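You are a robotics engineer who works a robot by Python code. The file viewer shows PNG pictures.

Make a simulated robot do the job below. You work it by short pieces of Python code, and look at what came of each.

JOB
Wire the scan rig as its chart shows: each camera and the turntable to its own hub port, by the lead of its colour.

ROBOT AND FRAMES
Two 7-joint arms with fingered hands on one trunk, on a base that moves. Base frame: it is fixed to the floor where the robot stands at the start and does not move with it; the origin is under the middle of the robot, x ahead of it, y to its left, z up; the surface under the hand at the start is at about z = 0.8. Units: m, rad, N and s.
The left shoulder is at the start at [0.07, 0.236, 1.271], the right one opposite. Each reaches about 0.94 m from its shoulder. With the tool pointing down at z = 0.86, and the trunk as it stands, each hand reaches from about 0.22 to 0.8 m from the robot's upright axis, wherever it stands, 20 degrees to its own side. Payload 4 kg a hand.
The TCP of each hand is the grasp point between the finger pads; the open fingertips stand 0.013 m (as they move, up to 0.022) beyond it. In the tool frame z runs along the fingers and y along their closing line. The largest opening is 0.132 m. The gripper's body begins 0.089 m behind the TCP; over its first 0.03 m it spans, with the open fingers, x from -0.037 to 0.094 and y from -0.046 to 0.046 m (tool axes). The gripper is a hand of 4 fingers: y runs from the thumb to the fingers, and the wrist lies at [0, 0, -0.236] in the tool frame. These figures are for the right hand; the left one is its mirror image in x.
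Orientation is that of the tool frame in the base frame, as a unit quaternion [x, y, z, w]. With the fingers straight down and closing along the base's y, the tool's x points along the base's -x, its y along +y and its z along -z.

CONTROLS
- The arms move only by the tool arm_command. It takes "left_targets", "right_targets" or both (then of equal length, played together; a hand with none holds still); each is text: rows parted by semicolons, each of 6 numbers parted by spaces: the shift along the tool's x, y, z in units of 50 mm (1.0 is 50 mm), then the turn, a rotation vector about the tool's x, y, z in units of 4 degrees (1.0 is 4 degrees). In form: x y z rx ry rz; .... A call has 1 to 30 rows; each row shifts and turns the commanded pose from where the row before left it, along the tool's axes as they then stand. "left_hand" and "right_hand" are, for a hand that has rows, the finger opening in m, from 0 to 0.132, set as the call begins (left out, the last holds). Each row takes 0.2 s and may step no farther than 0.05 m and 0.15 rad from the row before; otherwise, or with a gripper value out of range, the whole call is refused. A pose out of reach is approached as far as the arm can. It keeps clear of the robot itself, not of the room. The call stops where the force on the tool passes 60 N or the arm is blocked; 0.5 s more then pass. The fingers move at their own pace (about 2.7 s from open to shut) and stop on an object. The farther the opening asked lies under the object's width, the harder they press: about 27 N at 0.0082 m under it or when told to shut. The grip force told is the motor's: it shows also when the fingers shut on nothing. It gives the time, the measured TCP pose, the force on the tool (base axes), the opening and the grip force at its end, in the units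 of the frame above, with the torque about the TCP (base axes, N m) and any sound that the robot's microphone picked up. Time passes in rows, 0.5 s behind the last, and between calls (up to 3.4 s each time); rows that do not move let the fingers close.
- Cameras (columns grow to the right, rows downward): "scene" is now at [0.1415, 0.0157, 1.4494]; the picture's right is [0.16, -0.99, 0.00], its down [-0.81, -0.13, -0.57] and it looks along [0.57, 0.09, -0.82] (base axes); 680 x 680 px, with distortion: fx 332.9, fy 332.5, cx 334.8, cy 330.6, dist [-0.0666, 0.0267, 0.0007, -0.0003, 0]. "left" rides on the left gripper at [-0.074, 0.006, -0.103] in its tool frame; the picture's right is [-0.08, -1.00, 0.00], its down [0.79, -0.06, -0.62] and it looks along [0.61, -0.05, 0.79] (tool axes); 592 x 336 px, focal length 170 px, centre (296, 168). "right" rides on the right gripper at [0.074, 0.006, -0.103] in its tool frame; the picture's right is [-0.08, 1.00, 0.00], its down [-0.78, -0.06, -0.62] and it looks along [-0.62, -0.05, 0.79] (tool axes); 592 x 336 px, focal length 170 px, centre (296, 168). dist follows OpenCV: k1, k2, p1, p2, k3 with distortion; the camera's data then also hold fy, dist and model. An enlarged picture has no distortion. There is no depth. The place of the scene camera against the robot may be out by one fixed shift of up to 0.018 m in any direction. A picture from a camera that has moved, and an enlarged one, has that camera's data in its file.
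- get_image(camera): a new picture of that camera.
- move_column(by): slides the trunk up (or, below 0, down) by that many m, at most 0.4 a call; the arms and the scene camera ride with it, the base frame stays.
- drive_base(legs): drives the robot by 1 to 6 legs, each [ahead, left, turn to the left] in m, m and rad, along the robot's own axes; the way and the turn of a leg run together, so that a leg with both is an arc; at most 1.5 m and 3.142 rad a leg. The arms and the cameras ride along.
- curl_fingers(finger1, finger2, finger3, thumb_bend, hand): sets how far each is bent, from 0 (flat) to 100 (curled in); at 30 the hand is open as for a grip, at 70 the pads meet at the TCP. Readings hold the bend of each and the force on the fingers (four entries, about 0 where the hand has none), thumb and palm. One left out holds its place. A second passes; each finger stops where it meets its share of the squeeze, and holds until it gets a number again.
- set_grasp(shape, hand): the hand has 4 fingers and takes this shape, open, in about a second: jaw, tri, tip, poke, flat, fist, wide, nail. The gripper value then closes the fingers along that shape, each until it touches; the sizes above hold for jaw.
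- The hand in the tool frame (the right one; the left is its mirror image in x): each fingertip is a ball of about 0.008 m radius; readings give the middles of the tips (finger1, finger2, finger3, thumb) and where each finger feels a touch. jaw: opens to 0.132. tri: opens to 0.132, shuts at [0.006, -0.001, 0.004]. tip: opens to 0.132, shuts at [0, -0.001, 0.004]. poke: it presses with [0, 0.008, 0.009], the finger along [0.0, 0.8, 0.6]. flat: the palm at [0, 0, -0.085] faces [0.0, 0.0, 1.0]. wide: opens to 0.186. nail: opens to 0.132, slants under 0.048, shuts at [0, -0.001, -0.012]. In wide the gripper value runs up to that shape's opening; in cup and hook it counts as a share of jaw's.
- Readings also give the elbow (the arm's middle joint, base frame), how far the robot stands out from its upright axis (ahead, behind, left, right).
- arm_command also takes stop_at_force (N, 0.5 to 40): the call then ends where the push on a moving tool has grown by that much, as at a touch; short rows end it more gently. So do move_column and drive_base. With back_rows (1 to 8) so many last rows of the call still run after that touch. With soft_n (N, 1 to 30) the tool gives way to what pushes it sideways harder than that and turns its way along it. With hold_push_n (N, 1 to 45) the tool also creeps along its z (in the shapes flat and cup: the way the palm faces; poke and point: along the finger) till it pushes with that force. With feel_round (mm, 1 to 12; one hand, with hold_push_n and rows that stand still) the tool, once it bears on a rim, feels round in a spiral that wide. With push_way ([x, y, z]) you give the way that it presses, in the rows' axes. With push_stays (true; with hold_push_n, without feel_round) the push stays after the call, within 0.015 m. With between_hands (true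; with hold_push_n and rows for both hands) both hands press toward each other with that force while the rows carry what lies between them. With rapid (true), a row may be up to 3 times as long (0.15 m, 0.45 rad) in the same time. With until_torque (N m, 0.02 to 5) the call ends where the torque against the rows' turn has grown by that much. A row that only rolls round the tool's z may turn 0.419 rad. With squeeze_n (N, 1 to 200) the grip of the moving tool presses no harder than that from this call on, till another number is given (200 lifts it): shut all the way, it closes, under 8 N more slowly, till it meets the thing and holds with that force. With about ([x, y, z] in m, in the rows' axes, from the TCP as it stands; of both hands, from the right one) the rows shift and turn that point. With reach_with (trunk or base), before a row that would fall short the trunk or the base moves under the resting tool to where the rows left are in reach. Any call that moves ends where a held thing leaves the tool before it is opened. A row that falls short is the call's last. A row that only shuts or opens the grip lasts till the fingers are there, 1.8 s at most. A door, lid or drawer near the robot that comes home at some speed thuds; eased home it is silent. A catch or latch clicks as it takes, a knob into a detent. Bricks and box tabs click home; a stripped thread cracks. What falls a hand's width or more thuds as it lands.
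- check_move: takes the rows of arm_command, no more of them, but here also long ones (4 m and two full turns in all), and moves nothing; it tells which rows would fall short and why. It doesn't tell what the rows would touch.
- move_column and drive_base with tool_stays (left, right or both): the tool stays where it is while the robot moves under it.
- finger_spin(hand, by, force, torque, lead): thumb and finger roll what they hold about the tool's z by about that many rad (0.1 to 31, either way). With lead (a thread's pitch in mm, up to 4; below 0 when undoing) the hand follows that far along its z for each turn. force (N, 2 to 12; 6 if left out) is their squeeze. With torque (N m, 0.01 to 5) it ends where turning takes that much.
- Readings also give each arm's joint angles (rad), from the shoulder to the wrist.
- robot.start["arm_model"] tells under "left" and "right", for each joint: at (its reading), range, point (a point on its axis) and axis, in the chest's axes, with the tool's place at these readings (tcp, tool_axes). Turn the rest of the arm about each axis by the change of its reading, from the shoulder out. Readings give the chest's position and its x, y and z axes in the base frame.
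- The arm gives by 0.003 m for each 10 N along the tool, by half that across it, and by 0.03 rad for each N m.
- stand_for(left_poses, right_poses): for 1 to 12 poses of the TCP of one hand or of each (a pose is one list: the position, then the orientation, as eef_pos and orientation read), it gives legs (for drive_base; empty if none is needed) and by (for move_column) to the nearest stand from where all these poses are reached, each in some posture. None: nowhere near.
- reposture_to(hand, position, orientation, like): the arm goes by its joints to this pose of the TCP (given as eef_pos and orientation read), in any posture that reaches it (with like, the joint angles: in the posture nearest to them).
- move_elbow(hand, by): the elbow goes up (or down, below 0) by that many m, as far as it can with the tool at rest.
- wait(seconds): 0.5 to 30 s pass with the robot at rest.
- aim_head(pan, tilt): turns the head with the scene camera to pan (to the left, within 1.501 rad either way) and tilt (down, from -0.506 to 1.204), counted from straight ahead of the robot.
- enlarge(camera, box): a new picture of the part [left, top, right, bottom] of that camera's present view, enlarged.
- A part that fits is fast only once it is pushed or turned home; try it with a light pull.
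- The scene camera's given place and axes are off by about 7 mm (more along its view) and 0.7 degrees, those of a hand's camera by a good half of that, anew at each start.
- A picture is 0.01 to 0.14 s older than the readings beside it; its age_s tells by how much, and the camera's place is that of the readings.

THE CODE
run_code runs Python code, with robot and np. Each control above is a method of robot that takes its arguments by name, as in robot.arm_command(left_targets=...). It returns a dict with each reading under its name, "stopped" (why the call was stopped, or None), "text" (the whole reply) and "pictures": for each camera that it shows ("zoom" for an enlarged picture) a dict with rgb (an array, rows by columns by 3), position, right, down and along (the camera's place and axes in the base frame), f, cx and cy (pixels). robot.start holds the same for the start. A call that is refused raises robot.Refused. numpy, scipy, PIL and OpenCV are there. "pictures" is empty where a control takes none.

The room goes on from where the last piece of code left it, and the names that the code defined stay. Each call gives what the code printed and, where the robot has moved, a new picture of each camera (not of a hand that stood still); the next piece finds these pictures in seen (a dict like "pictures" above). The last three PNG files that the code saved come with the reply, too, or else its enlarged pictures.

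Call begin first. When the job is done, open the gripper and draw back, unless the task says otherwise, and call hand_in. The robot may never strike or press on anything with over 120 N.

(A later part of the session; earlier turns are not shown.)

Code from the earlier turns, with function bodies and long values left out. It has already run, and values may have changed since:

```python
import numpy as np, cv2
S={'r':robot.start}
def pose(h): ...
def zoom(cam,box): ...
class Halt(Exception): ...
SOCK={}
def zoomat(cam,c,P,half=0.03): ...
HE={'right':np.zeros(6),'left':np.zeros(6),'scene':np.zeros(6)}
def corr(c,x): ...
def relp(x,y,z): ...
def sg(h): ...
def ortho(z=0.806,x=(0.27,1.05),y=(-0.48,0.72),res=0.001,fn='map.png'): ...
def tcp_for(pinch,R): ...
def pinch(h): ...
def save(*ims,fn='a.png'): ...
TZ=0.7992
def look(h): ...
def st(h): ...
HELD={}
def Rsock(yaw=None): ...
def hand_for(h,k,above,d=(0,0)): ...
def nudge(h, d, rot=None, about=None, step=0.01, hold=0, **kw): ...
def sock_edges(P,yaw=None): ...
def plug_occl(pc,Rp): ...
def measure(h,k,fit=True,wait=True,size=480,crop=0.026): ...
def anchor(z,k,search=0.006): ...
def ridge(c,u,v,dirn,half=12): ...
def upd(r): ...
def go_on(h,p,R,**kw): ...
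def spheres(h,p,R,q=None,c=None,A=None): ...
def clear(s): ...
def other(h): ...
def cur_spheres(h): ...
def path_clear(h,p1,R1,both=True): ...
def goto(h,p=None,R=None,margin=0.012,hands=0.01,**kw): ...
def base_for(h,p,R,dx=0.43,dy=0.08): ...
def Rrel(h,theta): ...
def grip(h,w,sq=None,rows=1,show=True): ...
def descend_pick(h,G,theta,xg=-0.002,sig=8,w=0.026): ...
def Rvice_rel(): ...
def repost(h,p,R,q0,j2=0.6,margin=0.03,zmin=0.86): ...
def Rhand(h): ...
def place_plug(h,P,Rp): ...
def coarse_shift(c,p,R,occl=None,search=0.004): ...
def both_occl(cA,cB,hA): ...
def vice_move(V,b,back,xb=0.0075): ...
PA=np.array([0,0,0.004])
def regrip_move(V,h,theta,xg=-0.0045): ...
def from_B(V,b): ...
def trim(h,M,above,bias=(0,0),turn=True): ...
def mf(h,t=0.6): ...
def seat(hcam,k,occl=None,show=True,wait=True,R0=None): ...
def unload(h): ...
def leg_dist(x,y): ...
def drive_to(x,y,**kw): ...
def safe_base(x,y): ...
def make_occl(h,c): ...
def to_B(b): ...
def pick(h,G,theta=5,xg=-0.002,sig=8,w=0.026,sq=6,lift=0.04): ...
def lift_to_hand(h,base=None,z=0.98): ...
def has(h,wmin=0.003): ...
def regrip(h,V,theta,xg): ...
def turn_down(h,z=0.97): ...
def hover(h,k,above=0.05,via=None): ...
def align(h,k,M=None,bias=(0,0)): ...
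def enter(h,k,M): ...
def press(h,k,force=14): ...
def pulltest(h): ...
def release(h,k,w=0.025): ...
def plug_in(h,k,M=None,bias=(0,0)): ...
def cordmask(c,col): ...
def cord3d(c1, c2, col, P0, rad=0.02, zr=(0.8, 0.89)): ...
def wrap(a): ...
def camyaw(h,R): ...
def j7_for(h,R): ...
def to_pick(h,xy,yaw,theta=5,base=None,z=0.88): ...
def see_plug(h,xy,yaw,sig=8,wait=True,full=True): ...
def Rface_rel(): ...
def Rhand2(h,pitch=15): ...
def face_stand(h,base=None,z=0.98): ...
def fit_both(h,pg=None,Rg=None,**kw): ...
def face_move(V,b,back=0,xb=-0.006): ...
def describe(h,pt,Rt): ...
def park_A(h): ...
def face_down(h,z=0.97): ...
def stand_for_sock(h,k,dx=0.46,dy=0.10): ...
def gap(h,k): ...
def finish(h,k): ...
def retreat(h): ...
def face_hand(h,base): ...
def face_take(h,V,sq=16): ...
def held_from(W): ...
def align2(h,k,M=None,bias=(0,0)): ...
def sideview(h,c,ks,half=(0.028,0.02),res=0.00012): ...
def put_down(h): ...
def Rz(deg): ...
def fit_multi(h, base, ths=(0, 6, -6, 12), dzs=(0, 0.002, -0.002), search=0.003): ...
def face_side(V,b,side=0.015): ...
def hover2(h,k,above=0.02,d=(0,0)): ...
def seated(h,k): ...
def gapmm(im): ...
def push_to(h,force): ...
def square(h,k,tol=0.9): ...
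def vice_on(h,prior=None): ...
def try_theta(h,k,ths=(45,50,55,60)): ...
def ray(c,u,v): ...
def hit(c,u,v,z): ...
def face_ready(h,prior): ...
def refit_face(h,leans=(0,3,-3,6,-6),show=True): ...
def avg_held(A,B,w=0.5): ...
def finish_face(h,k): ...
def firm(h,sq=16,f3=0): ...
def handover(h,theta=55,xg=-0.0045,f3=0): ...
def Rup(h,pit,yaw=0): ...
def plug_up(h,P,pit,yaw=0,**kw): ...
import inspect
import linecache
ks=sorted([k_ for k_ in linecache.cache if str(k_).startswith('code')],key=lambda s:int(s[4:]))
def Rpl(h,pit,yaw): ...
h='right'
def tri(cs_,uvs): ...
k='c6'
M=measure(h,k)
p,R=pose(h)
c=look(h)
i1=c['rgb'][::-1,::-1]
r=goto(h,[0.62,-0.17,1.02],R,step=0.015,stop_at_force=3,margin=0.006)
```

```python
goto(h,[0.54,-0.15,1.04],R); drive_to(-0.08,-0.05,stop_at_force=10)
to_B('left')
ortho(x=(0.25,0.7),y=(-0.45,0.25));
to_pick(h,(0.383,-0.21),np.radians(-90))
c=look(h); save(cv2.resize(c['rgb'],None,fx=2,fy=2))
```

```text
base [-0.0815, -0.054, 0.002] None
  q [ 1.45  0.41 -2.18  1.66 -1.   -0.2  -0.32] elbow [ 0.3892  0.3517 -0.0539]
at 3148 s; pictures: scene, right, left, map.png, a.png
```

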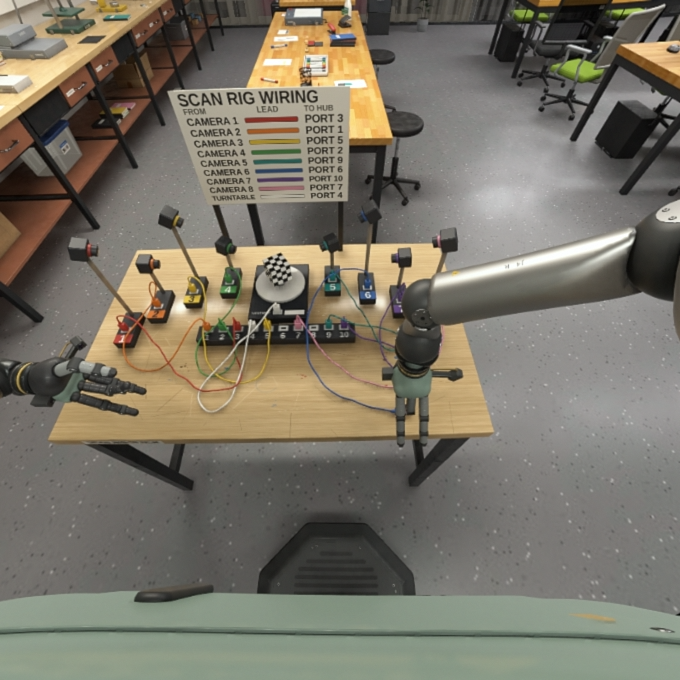

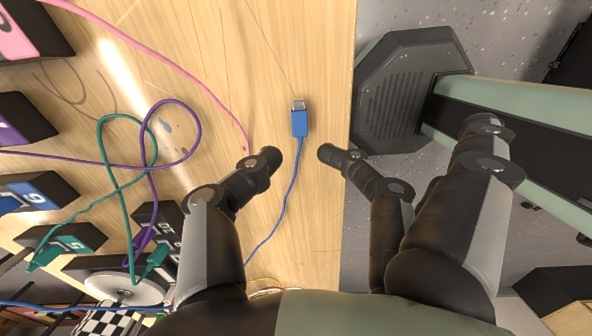

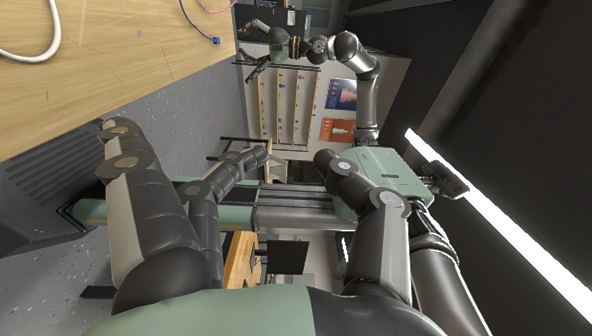

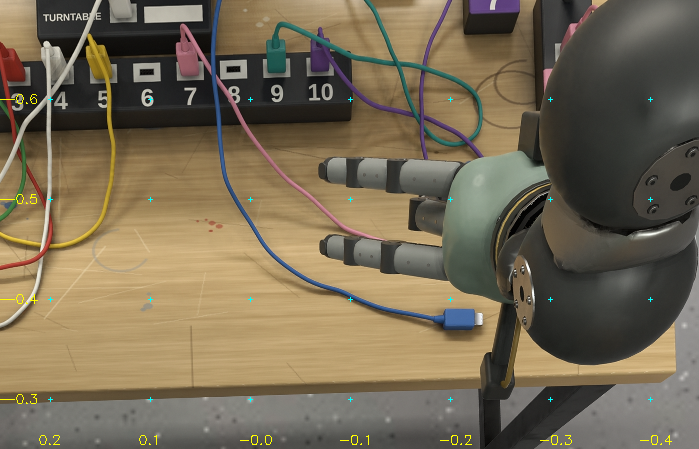

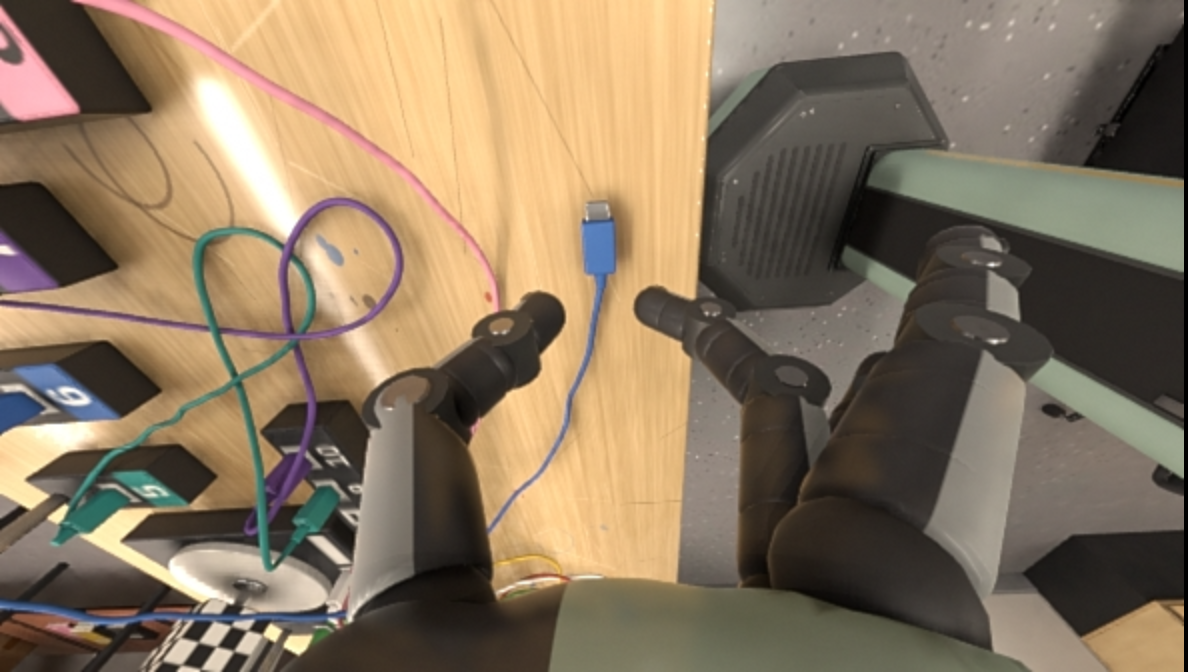

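```python
P=hit(c,299.5,123,TZ+0.011); print(P)
G=see_plug(h,P[:2],np.radians(-90),full=False); save(G['im'],fn='b.png')
if G['sc']<0.6: raise Halt('fit')
F=pick(h,G,xg=0.006); HP=held_from(F); st(h)
```

```text
[ 0.3818 -0.2116  0.8102]
  plug [ 0.3818 -0.2096  0.8052] yaw -90.6 fit 82/102 0.073
  plug [ 0.3822 -0.2079  0.8052] yaw -90.5 fit 75/99 0.062
  touch True [-0.15 -0.12  0.09] None
  plug [ 0.3813 -0.2077  0.8052] yaw -90.6 fit 64/98 0.083
  in tool [-0.0067 -0.0004  0.0102] theta 4.8 skew 0.2 roll 0.2 tips (mm) [[6.8, -20.6, 5.9], [6.5, 21.5, 8.2]]
  grip right t 3155.6 w 0.0145 g 5.8 tips [-0.0005, 0.0147, 0.005] [0.0002, -0.017, 0.0032] ff [0.0, 5.3, 0.0, 0.0, 5.3, 0.1] F [0.2, -0.7, -0.2]
  fit 52/72 0.028  in tool [-0.0062 -0.0004  0.01  ] theta 0.6 skew 0.7 roll 2.2 tips (mm) [[5.8, -14.8, 5.6], [6.1, 17.0, 6.2]]
  pinch [ 0.381  -0.2128  0.8511] tips [-0.0005, 0.0147, 0.005] [0.0002, -0.017, 0.0032] ff [0.0, 5.2, 0.0, 0.1, 5.3, 0.0] F [0.9, 0.5, 0.3] touch [None, [-0.0006, 0.0089, 0.0053], None, [-0.0002, -0.0094, 0.0027]]
at 3158 s; pictures: scene, right, b.png, a.png
```

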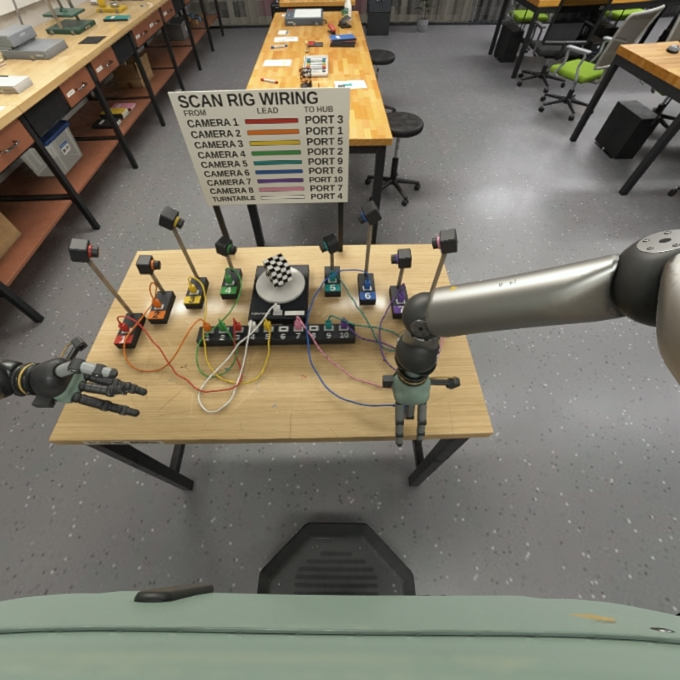

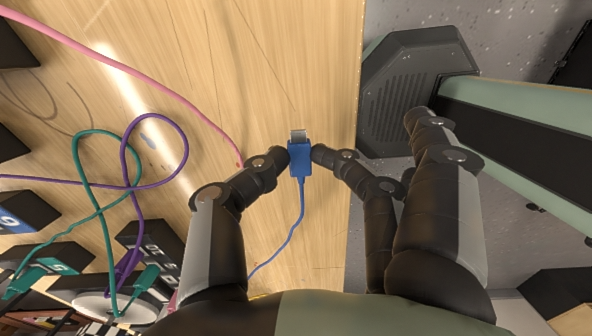

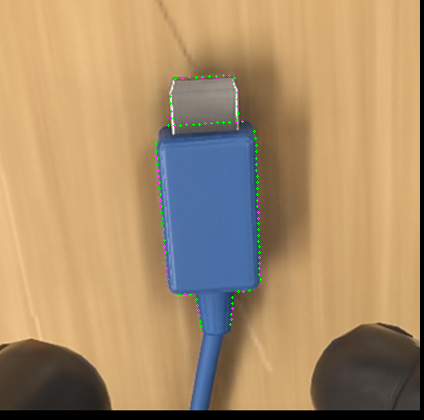

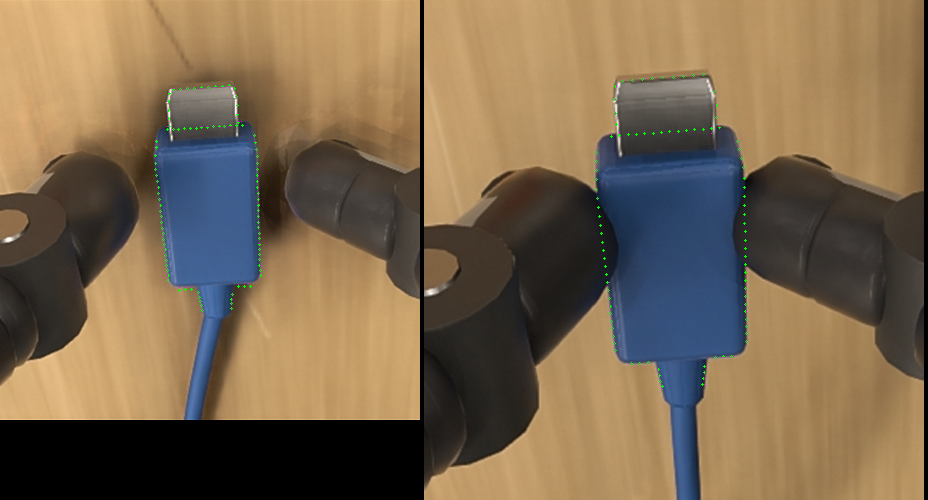

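```python
p,R=pose(h); goto(h,p+[0,0.05,0.08],step=0.015)
drive_to(-0.115,-0.05,tool_stays='right')
goto(h,*place_plug(h,relp(0.48,sg(h)*0.03,0.98),Rhand2(h)),step=0.02); st(h)
V2=face_ready(h,HP)
```

```text
base [-0.1124, -0.0468, 0.001] None
  pinch [ 0.3682 -0.086   0.9831] tips [0.0001, 0.015, 0.0041] [0.0002, -0.017, 0.0032] ff [0.1, 5.7, 0.0, 0.1, 5.6, 0.0] F [-0.1, 0.6, 0.3] touch [None, [0.0001, 0.0085, 0.005], None, [0.0003, -0.0092, 0.0027]]
    106 6 0 [75, 51] [-0.4  0.1 -1.4]  in tool [-0.0063 -0.0012  0.0099] theta 6.4 skew 0.6 roll -2.2 tips (mm) [[5.8, -16.4, 5.9], [5.5, 15.5, 8.0]]
    105 6 0.002 [75, 52] [-0.6 -0.2 -1.5]  in tool [-0.0063 -0.0012  0.01  ] theta 6.4 skew 0.6 roll -2.6 tips (mm) [[5.9, -16.4, 5.8], [5.6, 15.5, 8.2]]
    103 6 -0.002 [74, 51] [-0.4 -0.1 -1.3]  in tool [-0.0062 -0.0012  0.0097] theta 6.4 skew 0.6 roll -2.2 tips (mm) [[5.8, -16.4, 5.7], [5.4, 15.5, 7.8]]
    93 0 -0.002 [71, 51] [-0.1 -0.1 -1.3]  in tool [-0.0057 -0.0013  0.009 ] theta 2.8 skew 0.7 roll -1.5 tips (mm) [[5.8, -16.3, 4.7], [5.4, 15.7, 6.5]]
    66 0 0 [48, 35] [ 0.5  0.6 -0.7]  in tool [-0.0059 -0.0003  0.009 ] theta 3.3 skew 0.1 roll 2.0 tips (mm) [[5.0, -15.0, 4.7], [5.5, 16.3, 5.6]]
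    66 -5 -0.002 [48, 34] [ 0.3  1.3 -0.2]  in tool [-0.0058 -0.0003  0.0089] theta 3.4 skew 0.1 roll 2.2 tips (mm) [[4.9, -15.0, 4.5], [5.4, 16.3, 5.4]]
    65 -5 0 [48, 34] [ 0.4  1.3 -0.2]  in tool [-0.0058 -0.0003  0.0089] theta 3.4 skew 0.1 roll 2.2 tips (mm) [[4.9, -15.0, 4.6], [5.5, 16.3, 5.4]]
    64 0 -0.002 [50, 34] [ 0.3 -0.2 -0.7]  in tool [-0.0058 -0.0003  0.0088] theta 3.4 skew 0.0 roll 2.0 tips (mm) [[4.9, -15.0, 4.4], [5.4, 16.3, 5.4]]
  pinch in plug frame [-6.5  1.6 -0.5]
at 3182 s; pictures: scene, right, left, b.png, a.png
```

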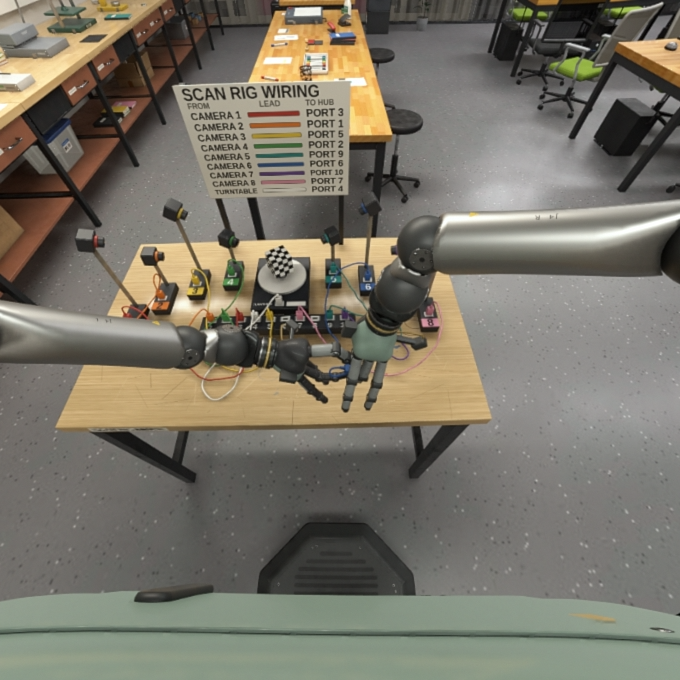

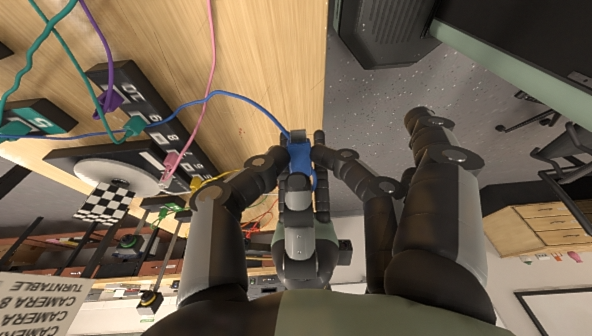

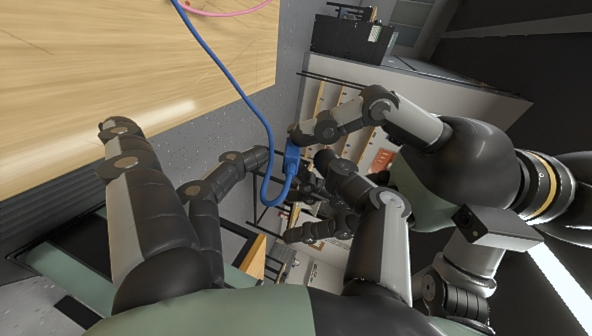

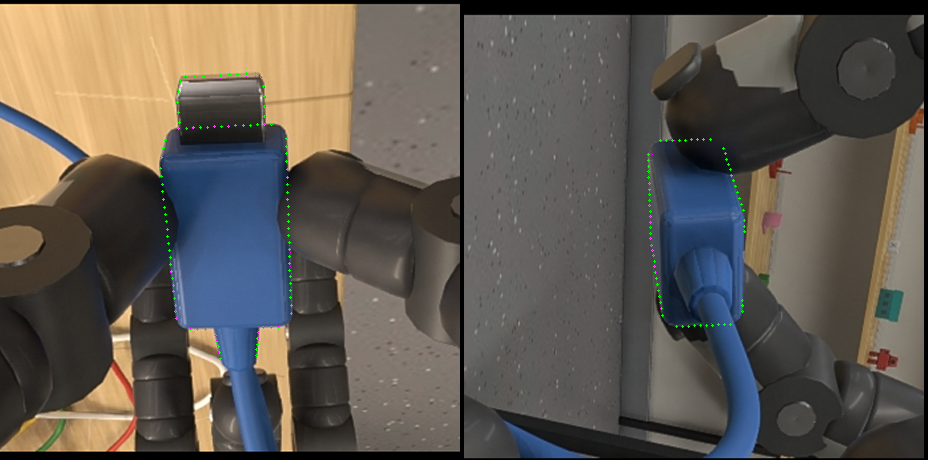

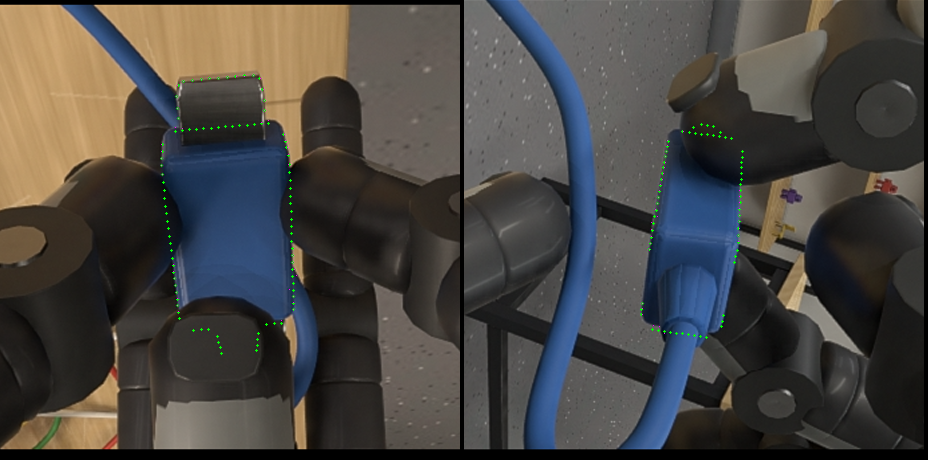

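```python
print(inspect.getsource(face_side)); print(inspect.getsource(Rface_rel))
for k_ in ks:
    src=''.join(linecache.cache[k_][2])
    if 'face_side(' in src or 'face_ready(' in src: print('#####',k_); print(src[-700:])
z=zoom('scene',[270,300,400,430]); save(z['rgb'])
```

```text
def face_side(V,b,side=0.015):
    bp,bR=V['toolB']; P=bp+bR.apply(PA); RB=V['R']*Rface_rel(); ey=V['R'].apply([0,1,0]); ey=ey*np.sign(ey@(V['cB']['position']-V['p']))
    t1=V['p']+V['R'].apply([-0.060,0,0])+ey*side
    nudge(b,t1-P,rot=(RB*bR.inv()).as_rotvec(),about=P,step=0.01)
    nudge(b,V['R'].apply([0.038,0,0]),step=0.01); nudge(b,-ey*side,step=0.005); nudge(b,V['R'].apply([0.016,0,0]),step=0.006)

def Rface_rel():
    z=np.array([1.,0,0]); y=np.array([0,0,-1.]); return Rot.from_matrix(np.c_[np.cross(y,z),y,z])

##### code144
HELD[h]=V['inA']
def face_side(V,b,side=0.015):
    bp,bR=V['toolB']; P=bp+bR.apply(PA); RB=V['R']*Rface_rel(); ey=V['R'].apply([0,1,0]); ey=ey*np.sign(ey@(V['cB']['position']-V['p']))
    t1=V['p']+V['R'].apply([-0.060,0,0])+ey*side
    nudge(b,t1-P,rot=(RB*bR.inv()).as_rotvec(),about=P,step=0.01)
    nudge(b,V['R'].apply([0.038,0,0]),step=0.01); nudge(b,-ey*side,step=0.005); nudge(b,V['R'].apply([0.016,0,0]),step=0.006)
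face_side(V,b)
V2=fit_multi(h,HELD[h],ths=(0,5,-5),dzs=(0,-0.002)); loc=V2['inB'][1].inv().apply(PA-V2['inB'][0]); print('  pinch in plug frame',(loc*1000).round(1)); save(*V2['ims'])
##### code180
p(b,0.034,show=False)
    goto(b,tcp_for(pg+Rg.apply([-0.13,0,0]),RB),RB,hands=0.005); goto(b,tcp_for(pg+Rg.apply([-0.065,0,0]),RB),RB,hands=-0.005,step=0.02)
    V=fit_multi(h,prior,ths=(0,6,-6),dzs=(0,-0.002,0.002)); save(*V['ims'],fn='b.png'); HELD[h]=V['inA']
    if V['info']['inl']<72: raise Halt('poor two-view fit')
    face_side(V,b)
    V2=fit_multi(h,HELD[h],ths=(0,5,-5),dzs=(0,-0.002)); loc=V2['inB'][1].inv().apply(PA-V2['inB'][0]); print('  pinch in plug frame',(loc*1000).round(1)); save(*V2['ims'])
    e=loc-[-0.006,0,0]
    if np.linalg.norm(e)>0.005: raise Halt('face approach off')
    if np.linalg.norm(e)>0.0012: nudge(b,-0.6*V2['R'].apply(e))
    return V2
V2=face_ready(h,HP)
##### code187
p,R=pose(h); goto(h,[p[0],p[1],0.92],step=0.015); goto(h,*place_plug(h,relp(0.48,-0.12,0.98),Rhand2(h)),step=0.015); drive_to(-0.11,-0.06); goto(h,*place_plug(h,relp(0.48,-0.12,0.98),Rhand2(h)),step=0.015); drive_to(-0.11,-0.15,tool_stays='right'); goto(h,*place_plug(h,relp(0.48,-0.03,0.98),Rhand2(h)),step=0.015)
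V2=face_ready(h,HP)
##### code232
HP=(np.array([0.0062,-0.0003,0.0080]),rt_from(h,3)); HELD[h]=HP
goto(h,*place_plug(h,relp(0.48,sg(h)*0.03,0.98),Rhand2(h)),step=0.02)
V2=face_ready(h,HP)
at 3182 s; pictures: a.png
```

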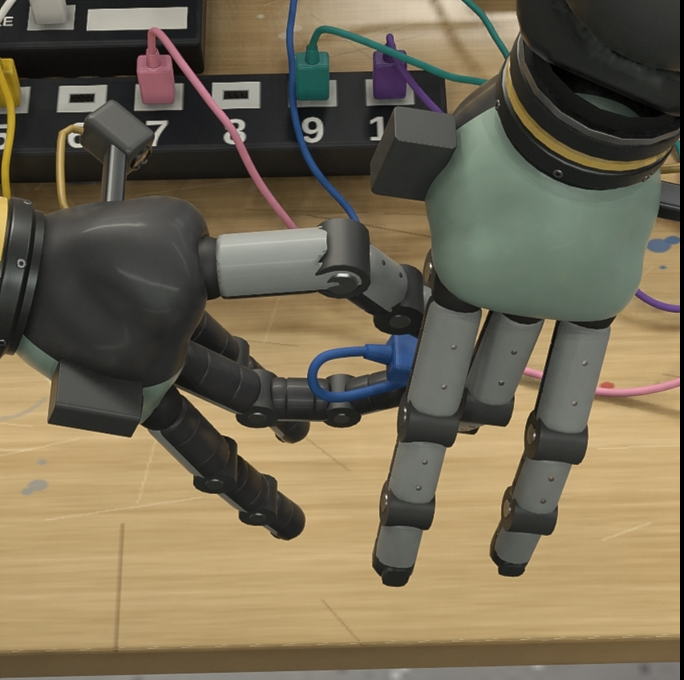

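```python
b=other(h)
nudge(b,V2['R'].apply([-0.07,0,0]),step=0.012); i1=look(b)['rgb']
nudge(b,V2['R'].apply([-0.08,0,0]),step=0.02)
HELD[h]=V2['inA']; HP=HELD[h]
drive_to(-0.115,-0.17,stop_at_force=10)
goto(h,*place_plug(h,relp(0.48,sg(h)*0.03,0.98),Rhand2(h)),step=0.02); st(h)
save(i1); save(zoom('scene',[250,260,450,440])['rgb'],fn='b.png')
```

```text
base [-0.1093, -0.1734, 0.004] None
  pinch [ 0.3692 -0.2089  0.9829] tips [-0.0007, 0.0148, 0.0052] [0.0, -0.0164, 0.0032] ff [0.0, 5.8, 0.0, 0.1, 5.9, 0.1] F [0.3, 0.6, -0.6] touch [None, [-0.0007, 0.0086, 0.0048], None, [-0.0006, -0.0093, 0.0045]]
at 3190 s; pictures: scene, right, left, a.png, b.png
```

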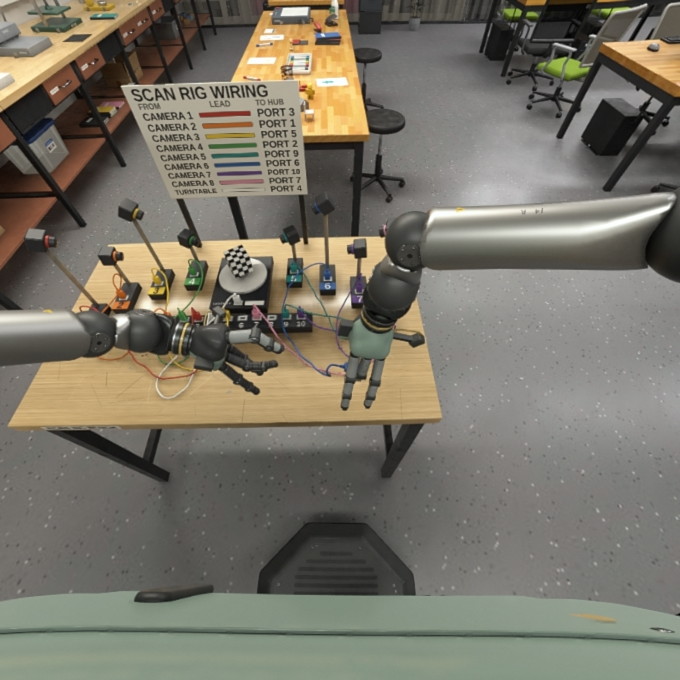

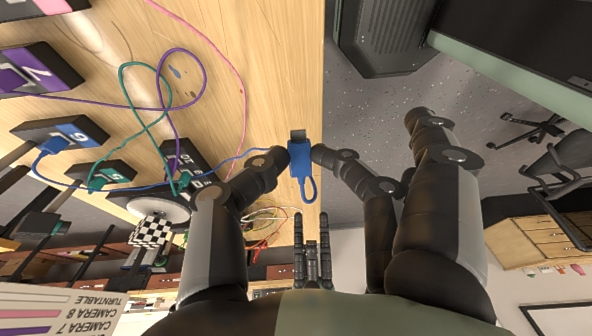

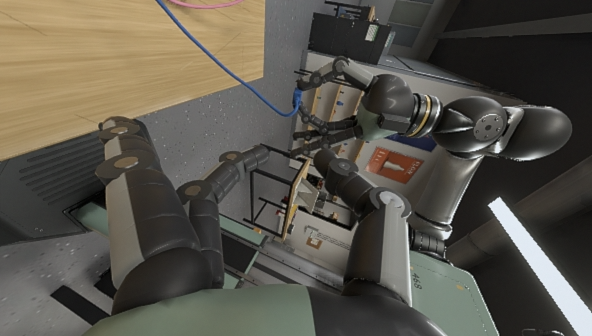

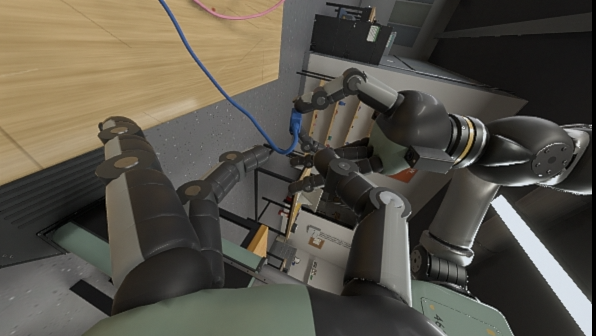

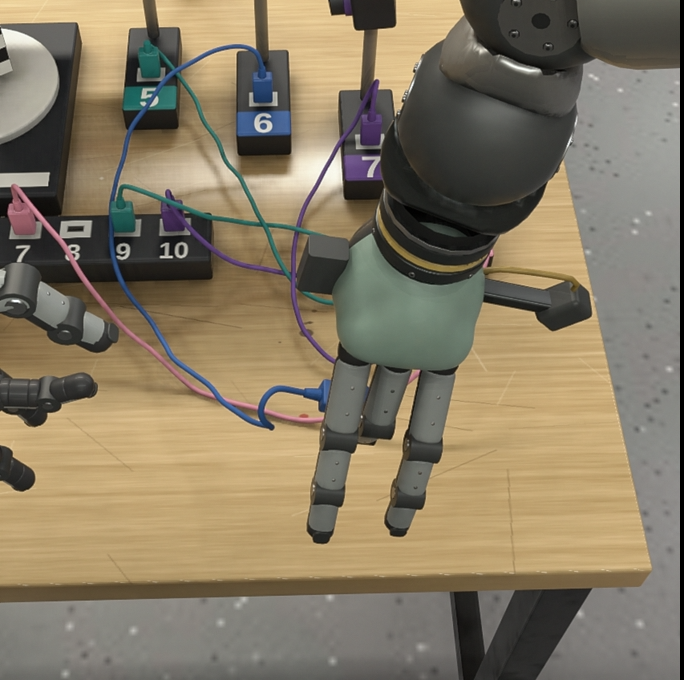

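```python
def face_ready2(h,prior,side):
    b=other(h); pt,Rt=prior; p,R=pose(h); pg,Rg=p+R.apply(pt),R*Rt; RB=Rg*Rface_rel()
    grip(b,0.034,show=False)
    goto(b,tcp_for(pg+Rg.apply([-0.13,0,0]),RB),RB,hands=0.005); goto(b,tcp_for(pg+Rg.apply([-0.072,0,0]),RB),RB,hands=-0.005,step=0.02)
    V=fit_multi(h,prior,ths=(0,6,-6),dzs=(0,-0.002,0.002)); save(*V['ims'],fn='b.png'); HELD[h]=V['inA']
    if V['info']['inl']<72: raise Halt('poor two-view fit')
    face_side(V,b,side)
    V2=fit_multi(h,HELD[h],ths=(0,5,-5),dzs=(0,-0.002)); loc=V2['inB'][1].inv().apply(PA-V2['inB'][0]); print('  pinch in plug frame',(loc*1000).round(1)); save(*V2['ims'])
    e=loc-[-0.006,0,0]
    if np.linalg.norm(e)>0.005: raise Halt('face approach off')
    if np.linalg.norm(e)>0.0012: nudge(b,-0.6*V2['R'].apply(e))
    return V2
V2=face_ready2(h,HP,-0.019); st(h); st(b)
```

```text
89 0 0 [66, 45] [-0.9  1.4 -0.6]  in tool [-0.0065 -0.0004  0.0099] theta 4.7 skew 0.3 roll 1.6 tips (mm) [[6.6, -14.0, 5.8], [5.9, 17.3, 6.6]]
    87 0 0.002 [66, 45] [-0.9  1.5 -0.8]  in tool [-0.0066 -0.0004  0.0101] theta 4.7 skew 0.3 roll 1.6 tips (mm) [[6.7, -14.0, 6.0], [6.0, 17.3, 6.8]]
    84 6 0.002 [69, 40] [-1.2  1.  -0.9]  in tool [-0.0065 -0.0004  0.0104] theta 7.3 skew 0.2 roll 1.0 tips (mm) [[6.2, -14.1, 6.5], [5.5, 17.2, 7.6]]
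    72 0 -0.002 [63, 32] [-0.5 -1.1 -1.7]  in tool [-0.0064 -0.0004  0.0099] theta 3.5 skew 0.3 roll 0.5 tips (mm) [[6.5, -14.1, 5.4], [5.9, 17.2, 6.9]]
    79 -5 0 [53, 46] [-1.3 -0.9  0.3]  in tool [-0.0055 -0.0004  0.0093] theta -0.2 skew 0.8 roll 2.0 tips (mm) [[5.9, -15.1, 4.4], [5.3, 17.4, 5.4]]
    77 -5 -0.002 [52, 46] [-1.1 -0.7  0.5]  in tool [-0.0055 -0.0004  0.0091] theta -0.2 skew 0.7 roll 1.8 tips (mm) [[5.9, -15.1, 4.2], [5.3, 17.4, 5.3]]
    76 0 -0.002 [54, 43] [-0.3  0.9  1.8]  in tool [-0.006  -0.0004  0.0092] theta 3.7 skew 0.6 roll 2.1 tips (mm) [[6.2, -15.1, 4.8], [5.5, 17.4, 5.6]]
    74 0 0 [53, 41] [-0.3  0.9  1.6]  in tool [-0.0061 -0.0004  0.0093] theta 3.7 skew 0.7 roll 2.0 tips (mm) [[6.2, -15.1, 4.9], [5.5, 17.4, 5.8]]
  pinch in plug frame [-4.1 -1.1  0.1]
  pinch [ 0.3705 -0.2096  0.9836] tips [0.0002, 0.0149, 0.0054] [0.0, -0.0175, 0.0033] ff [0.1, 5.1, 0.0, 0.0, 5.3, 0.0] F [0.1, -0.1, 0.5] touch [None, [0.0001, 0.009, 0.005], None, [-0.0004, -0.0095, 0.0049]]
  pinch [ 0.3694 -0.1981  0.9827] tips [0.0, 0.0254, 0.0057] [0.0002, -0.0257, 0.0033] ff [0.0, 0.0, 0.0, 0.1, 0.0, 0.0] F [-1.1, -0.5, 0.2] touch None
at 3202 s; pictures: scene, left, b.png, a.png
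```

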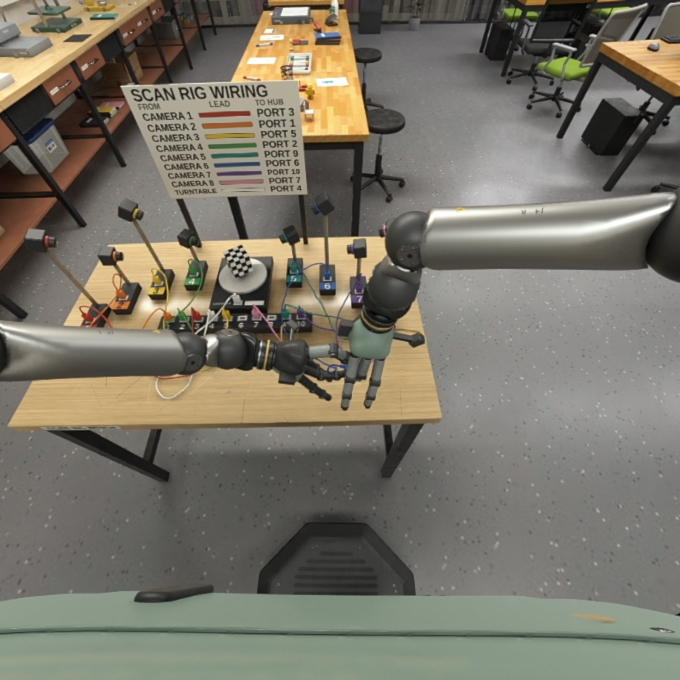

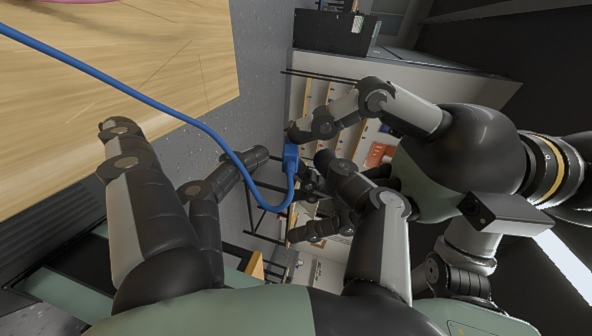

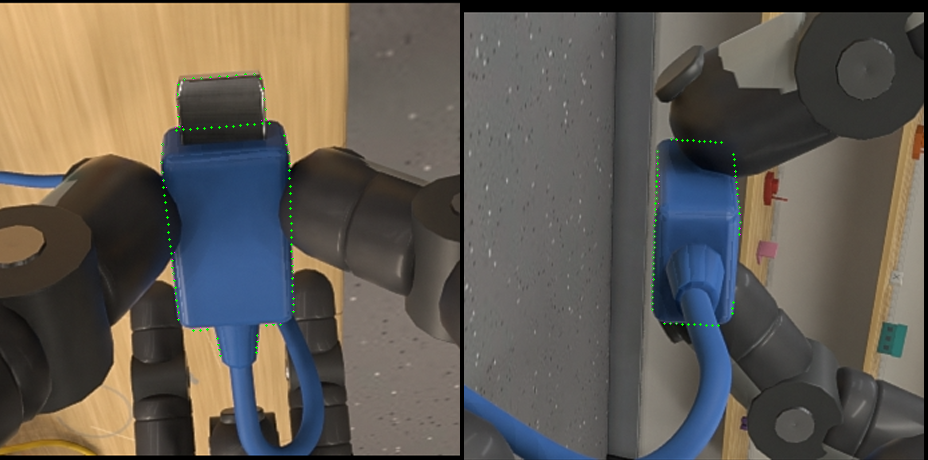

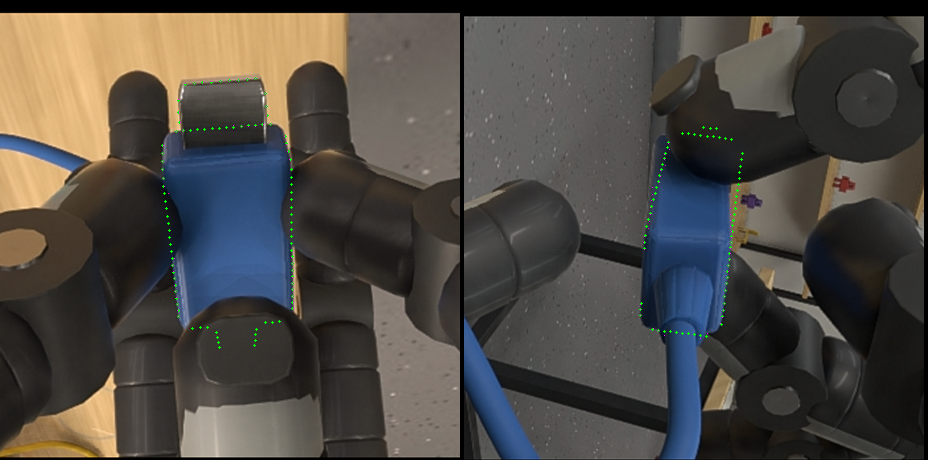

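```python
W=face_take(h,V2); h=other(h); print(h); st(h)
face_down(h); Ff=refit_face(h)
```

```text
idle [2.0, 68.0, 5.0, 67.0] [0.0, 15.6, 0.1, 0.1, 15.7, 0.0]
  fit 34/45 0.051  face grip: pinch in plug (mm) [-10.1  -0.5   0.5] axis lean x,y 4.6 -1.6 twist -0.8
left
  pinch [ 0.3701 -0.2013  0.982 ] tips [0.0005, 0.0107, 0.0045] [0.0002, -0.0133, 0.0034] ff [0.0, 15.8, 0.1, 0.0, 15.7, 0.0] F [0.0, 0.1, 0.9] touch [None, [0.0007, 0.0056, 0.0046], None, [-0.0001, -0.0063, 0.003]]
  q [ 1.54  0.26 -1.96  1.56 -1.26 -0.02 -0.22] elbow [ 0.4065  0.2955 -0.0181]
    0 40/50 0.028  face grip: pinch in plug (mm) [-6.2 -0.1  0.3] axis lean x,y 0.8 -3.6 twist -0.6
    3 40/50 0.029  face grip: pinch in plug (mm) [-6.2 -0.2  0.3] axis lean x,y 0.7 -3.6 twist -0.6
    -3 41/50 0.035  face grip: pinch in plug (mm) [-6.3 -0.1  0.3] axis lean x,y 1.2 -3.5 twist -0.7
    6 36/44 0.053  face grip: pinch in plug (mm) [-8.4  1.1  0.3] axis lean x,y 8.0 -3.2 twist -0.8
    -6 41/50 0.035  face grip: pinch in plug (mm) [-6.3 -0.1  0.3] axis lean x,y 1.2 -3.5 twist -0.7
  best -3
at 3230 s; pictures: scene, right, left, a.png, c.png
```

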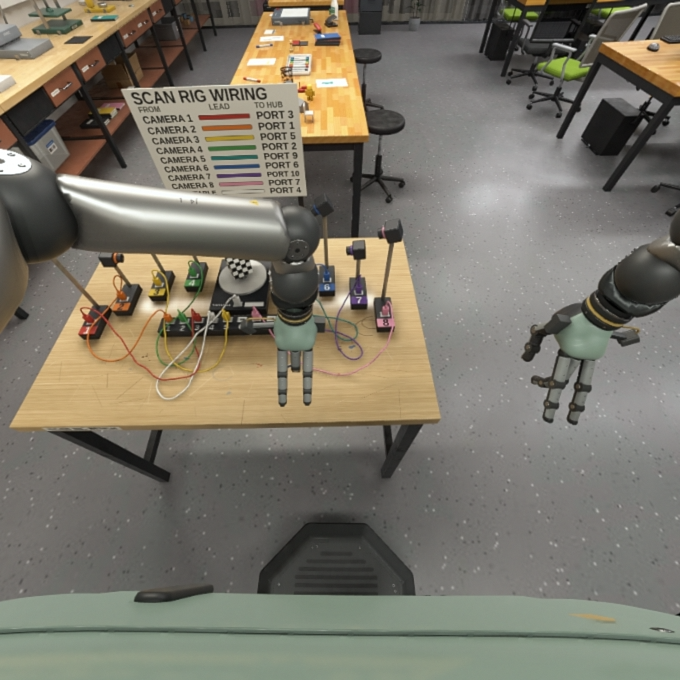

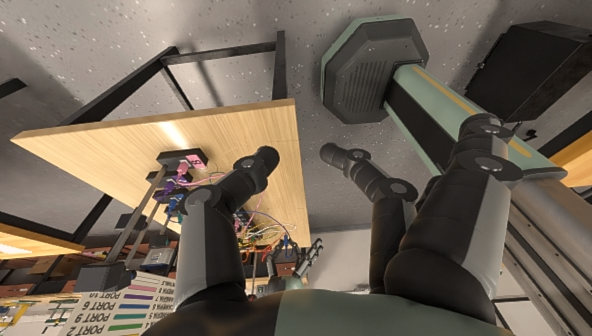

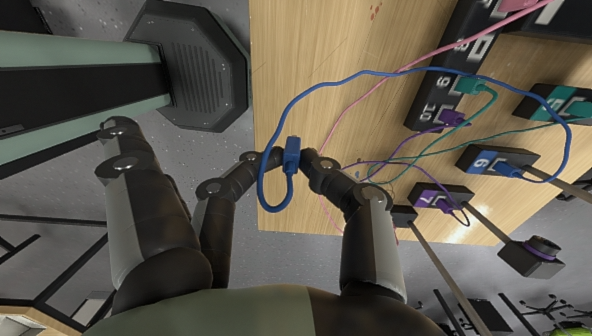

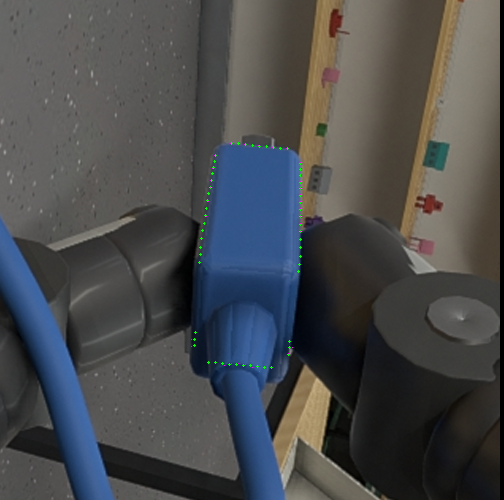

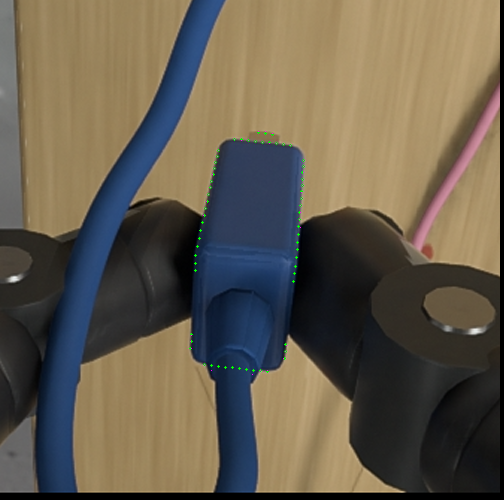

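```python
k='p6'; goto('right',relp(0.35,-0.36,1.09))
b_=stand_for_sock(h,k); print(b_)
drive_to(-0.11,0.0,stop_at_force=10)
goto(h,*place_plug(h,[0.40,0.08,0.905],Rsock()),step=0.012); i1=look(h)['rgb'][::-1,::-1]
drive_to(0.03,0.0,stop_at_force=10); i2=look(h)['rgb'][::-1,::-1]
save(i1,i2); print(pinch(h)); save(zoom('scene',[200,300,420,500])['rgb'],fn='b.png')
```

```text
(np.float64(0.1), np.float64(-0.04))
base [-0.1123, 0.0028, -0.0] None
base [0.0269, -0.0011, -0.003] None
[0.5402 0.0769 0.91  ]
at 3242 s; pictures: scene, right, left, a.png, b.png
```

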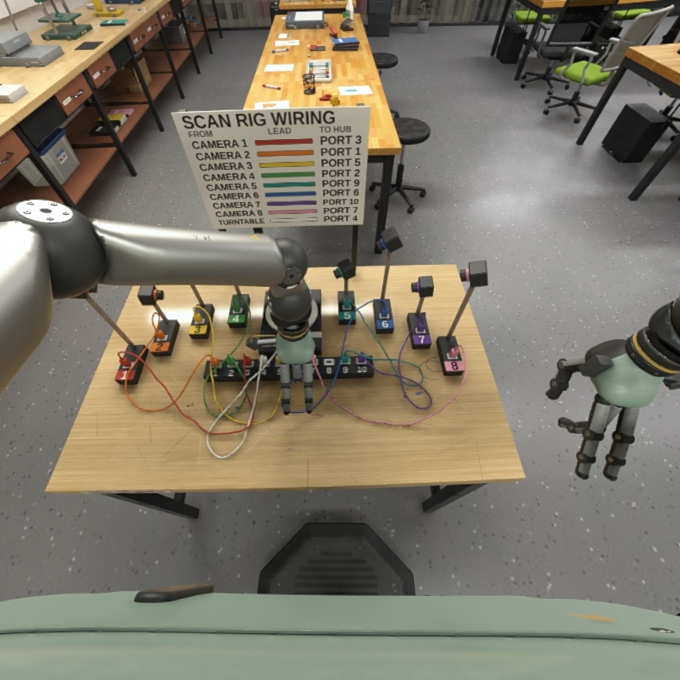

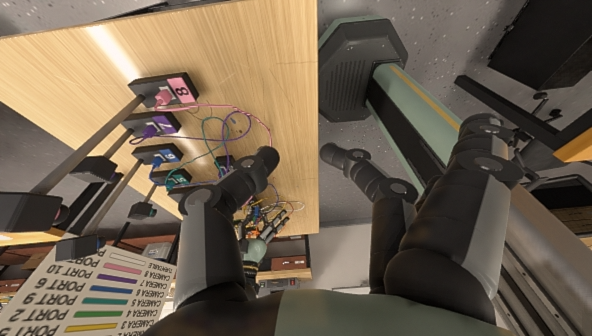

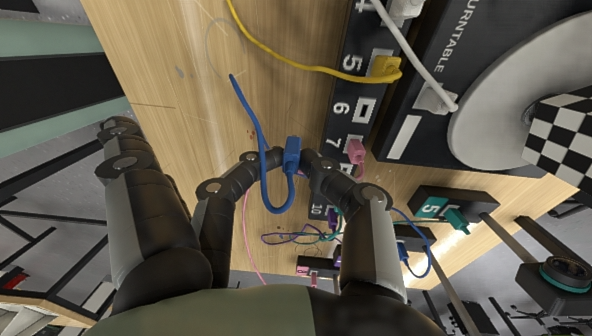

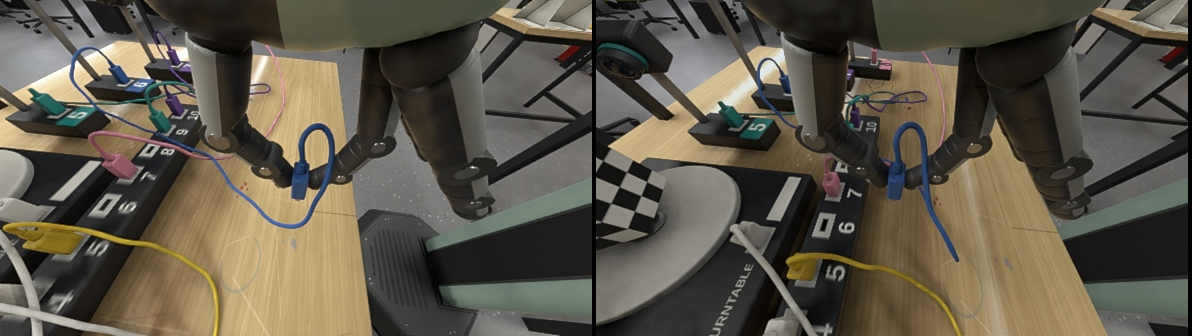

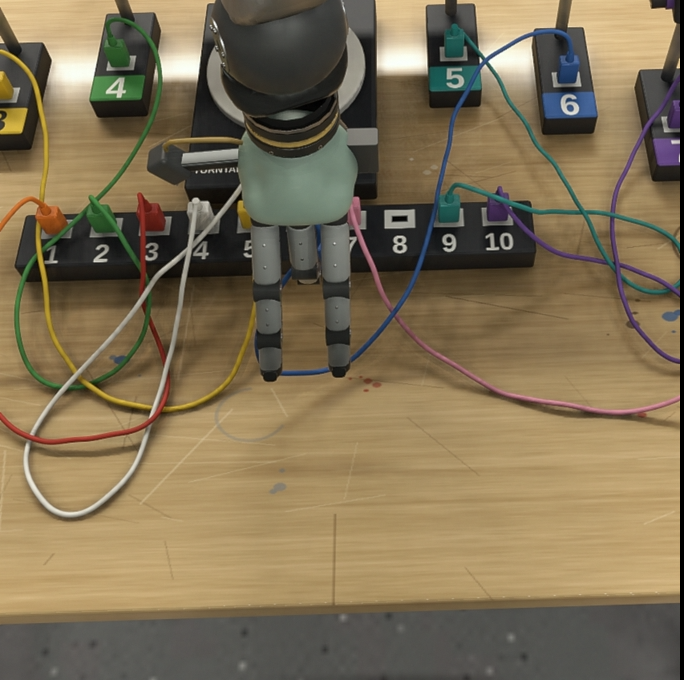

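```python
drive_to(0.10,-0.04,tool_stays='left')
goto(h,*hand_for(h,k,0.055,d=(-0.04,-0.005)),step=0.012,margin=0.004); goto(h,*hand_for(h,k,0.04),step=0.01,margin=0.004); goto(h,*hand_for(h,k,0.015),step=0.008,margin=0.002)
Ff=refit_face(h,leans=(0,3,-3))
M=measure(h,k,fit=False); c=M['c']; z=corr(zoomat(h,c,SOCK[k]+[0,0,0.01],0.06),HE[h]); save(z['rgb'][::-1,::-1],M['im']); st(h); print(clear(cur_spheres('right')))
```

```text
base [0.0987, -0.0416, -0.002] None
    0 37/50 0.061  face grip: pinch in plug (mm) [-5.4  0.6  0.3] axis lean x,y 1.8 -3.4 twist -1.3
    3 39/51 0.061  face grip: pinch in plug (mm) [-4.6  0.5  0.4] axis lean x,y -0.3 -3.5 twist -0.7
    -3 36/50 0.066  face grip: pinch in plug (mm) [-5.2  0.8  0.3] axis lean x,y 2.1 -3.4 twist -0.8
  best 3
  tip-slot mm [ 1.6  1.9 16.9] turn needed [-1.7 -0.2  0.3] | frame {'n': [18, 18, 0, 18], 'med': 0.013} [ 0.6  0.8 -1. ] F [-0.34, -0.34, 0.04]
  pinch [0.6124 0.0987 0.8739] tips [0.0005, 0.0107, 0.0045] [0.0002, -0.0133, 0.0034] ff [0.0, 15.5, 0.0, 0.1, 15.6, 0.0] F [-0.4, 0.0, -0.7] touch [None, [0.0, 0.006, 0.0059], None, [0.0006, -0.0064, 0.0038]]
(np.float64(0.15978248738259254), 'head8', np.int64(6))
at 3249 s; pictures: scene, right, left, c.png, a.png
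```

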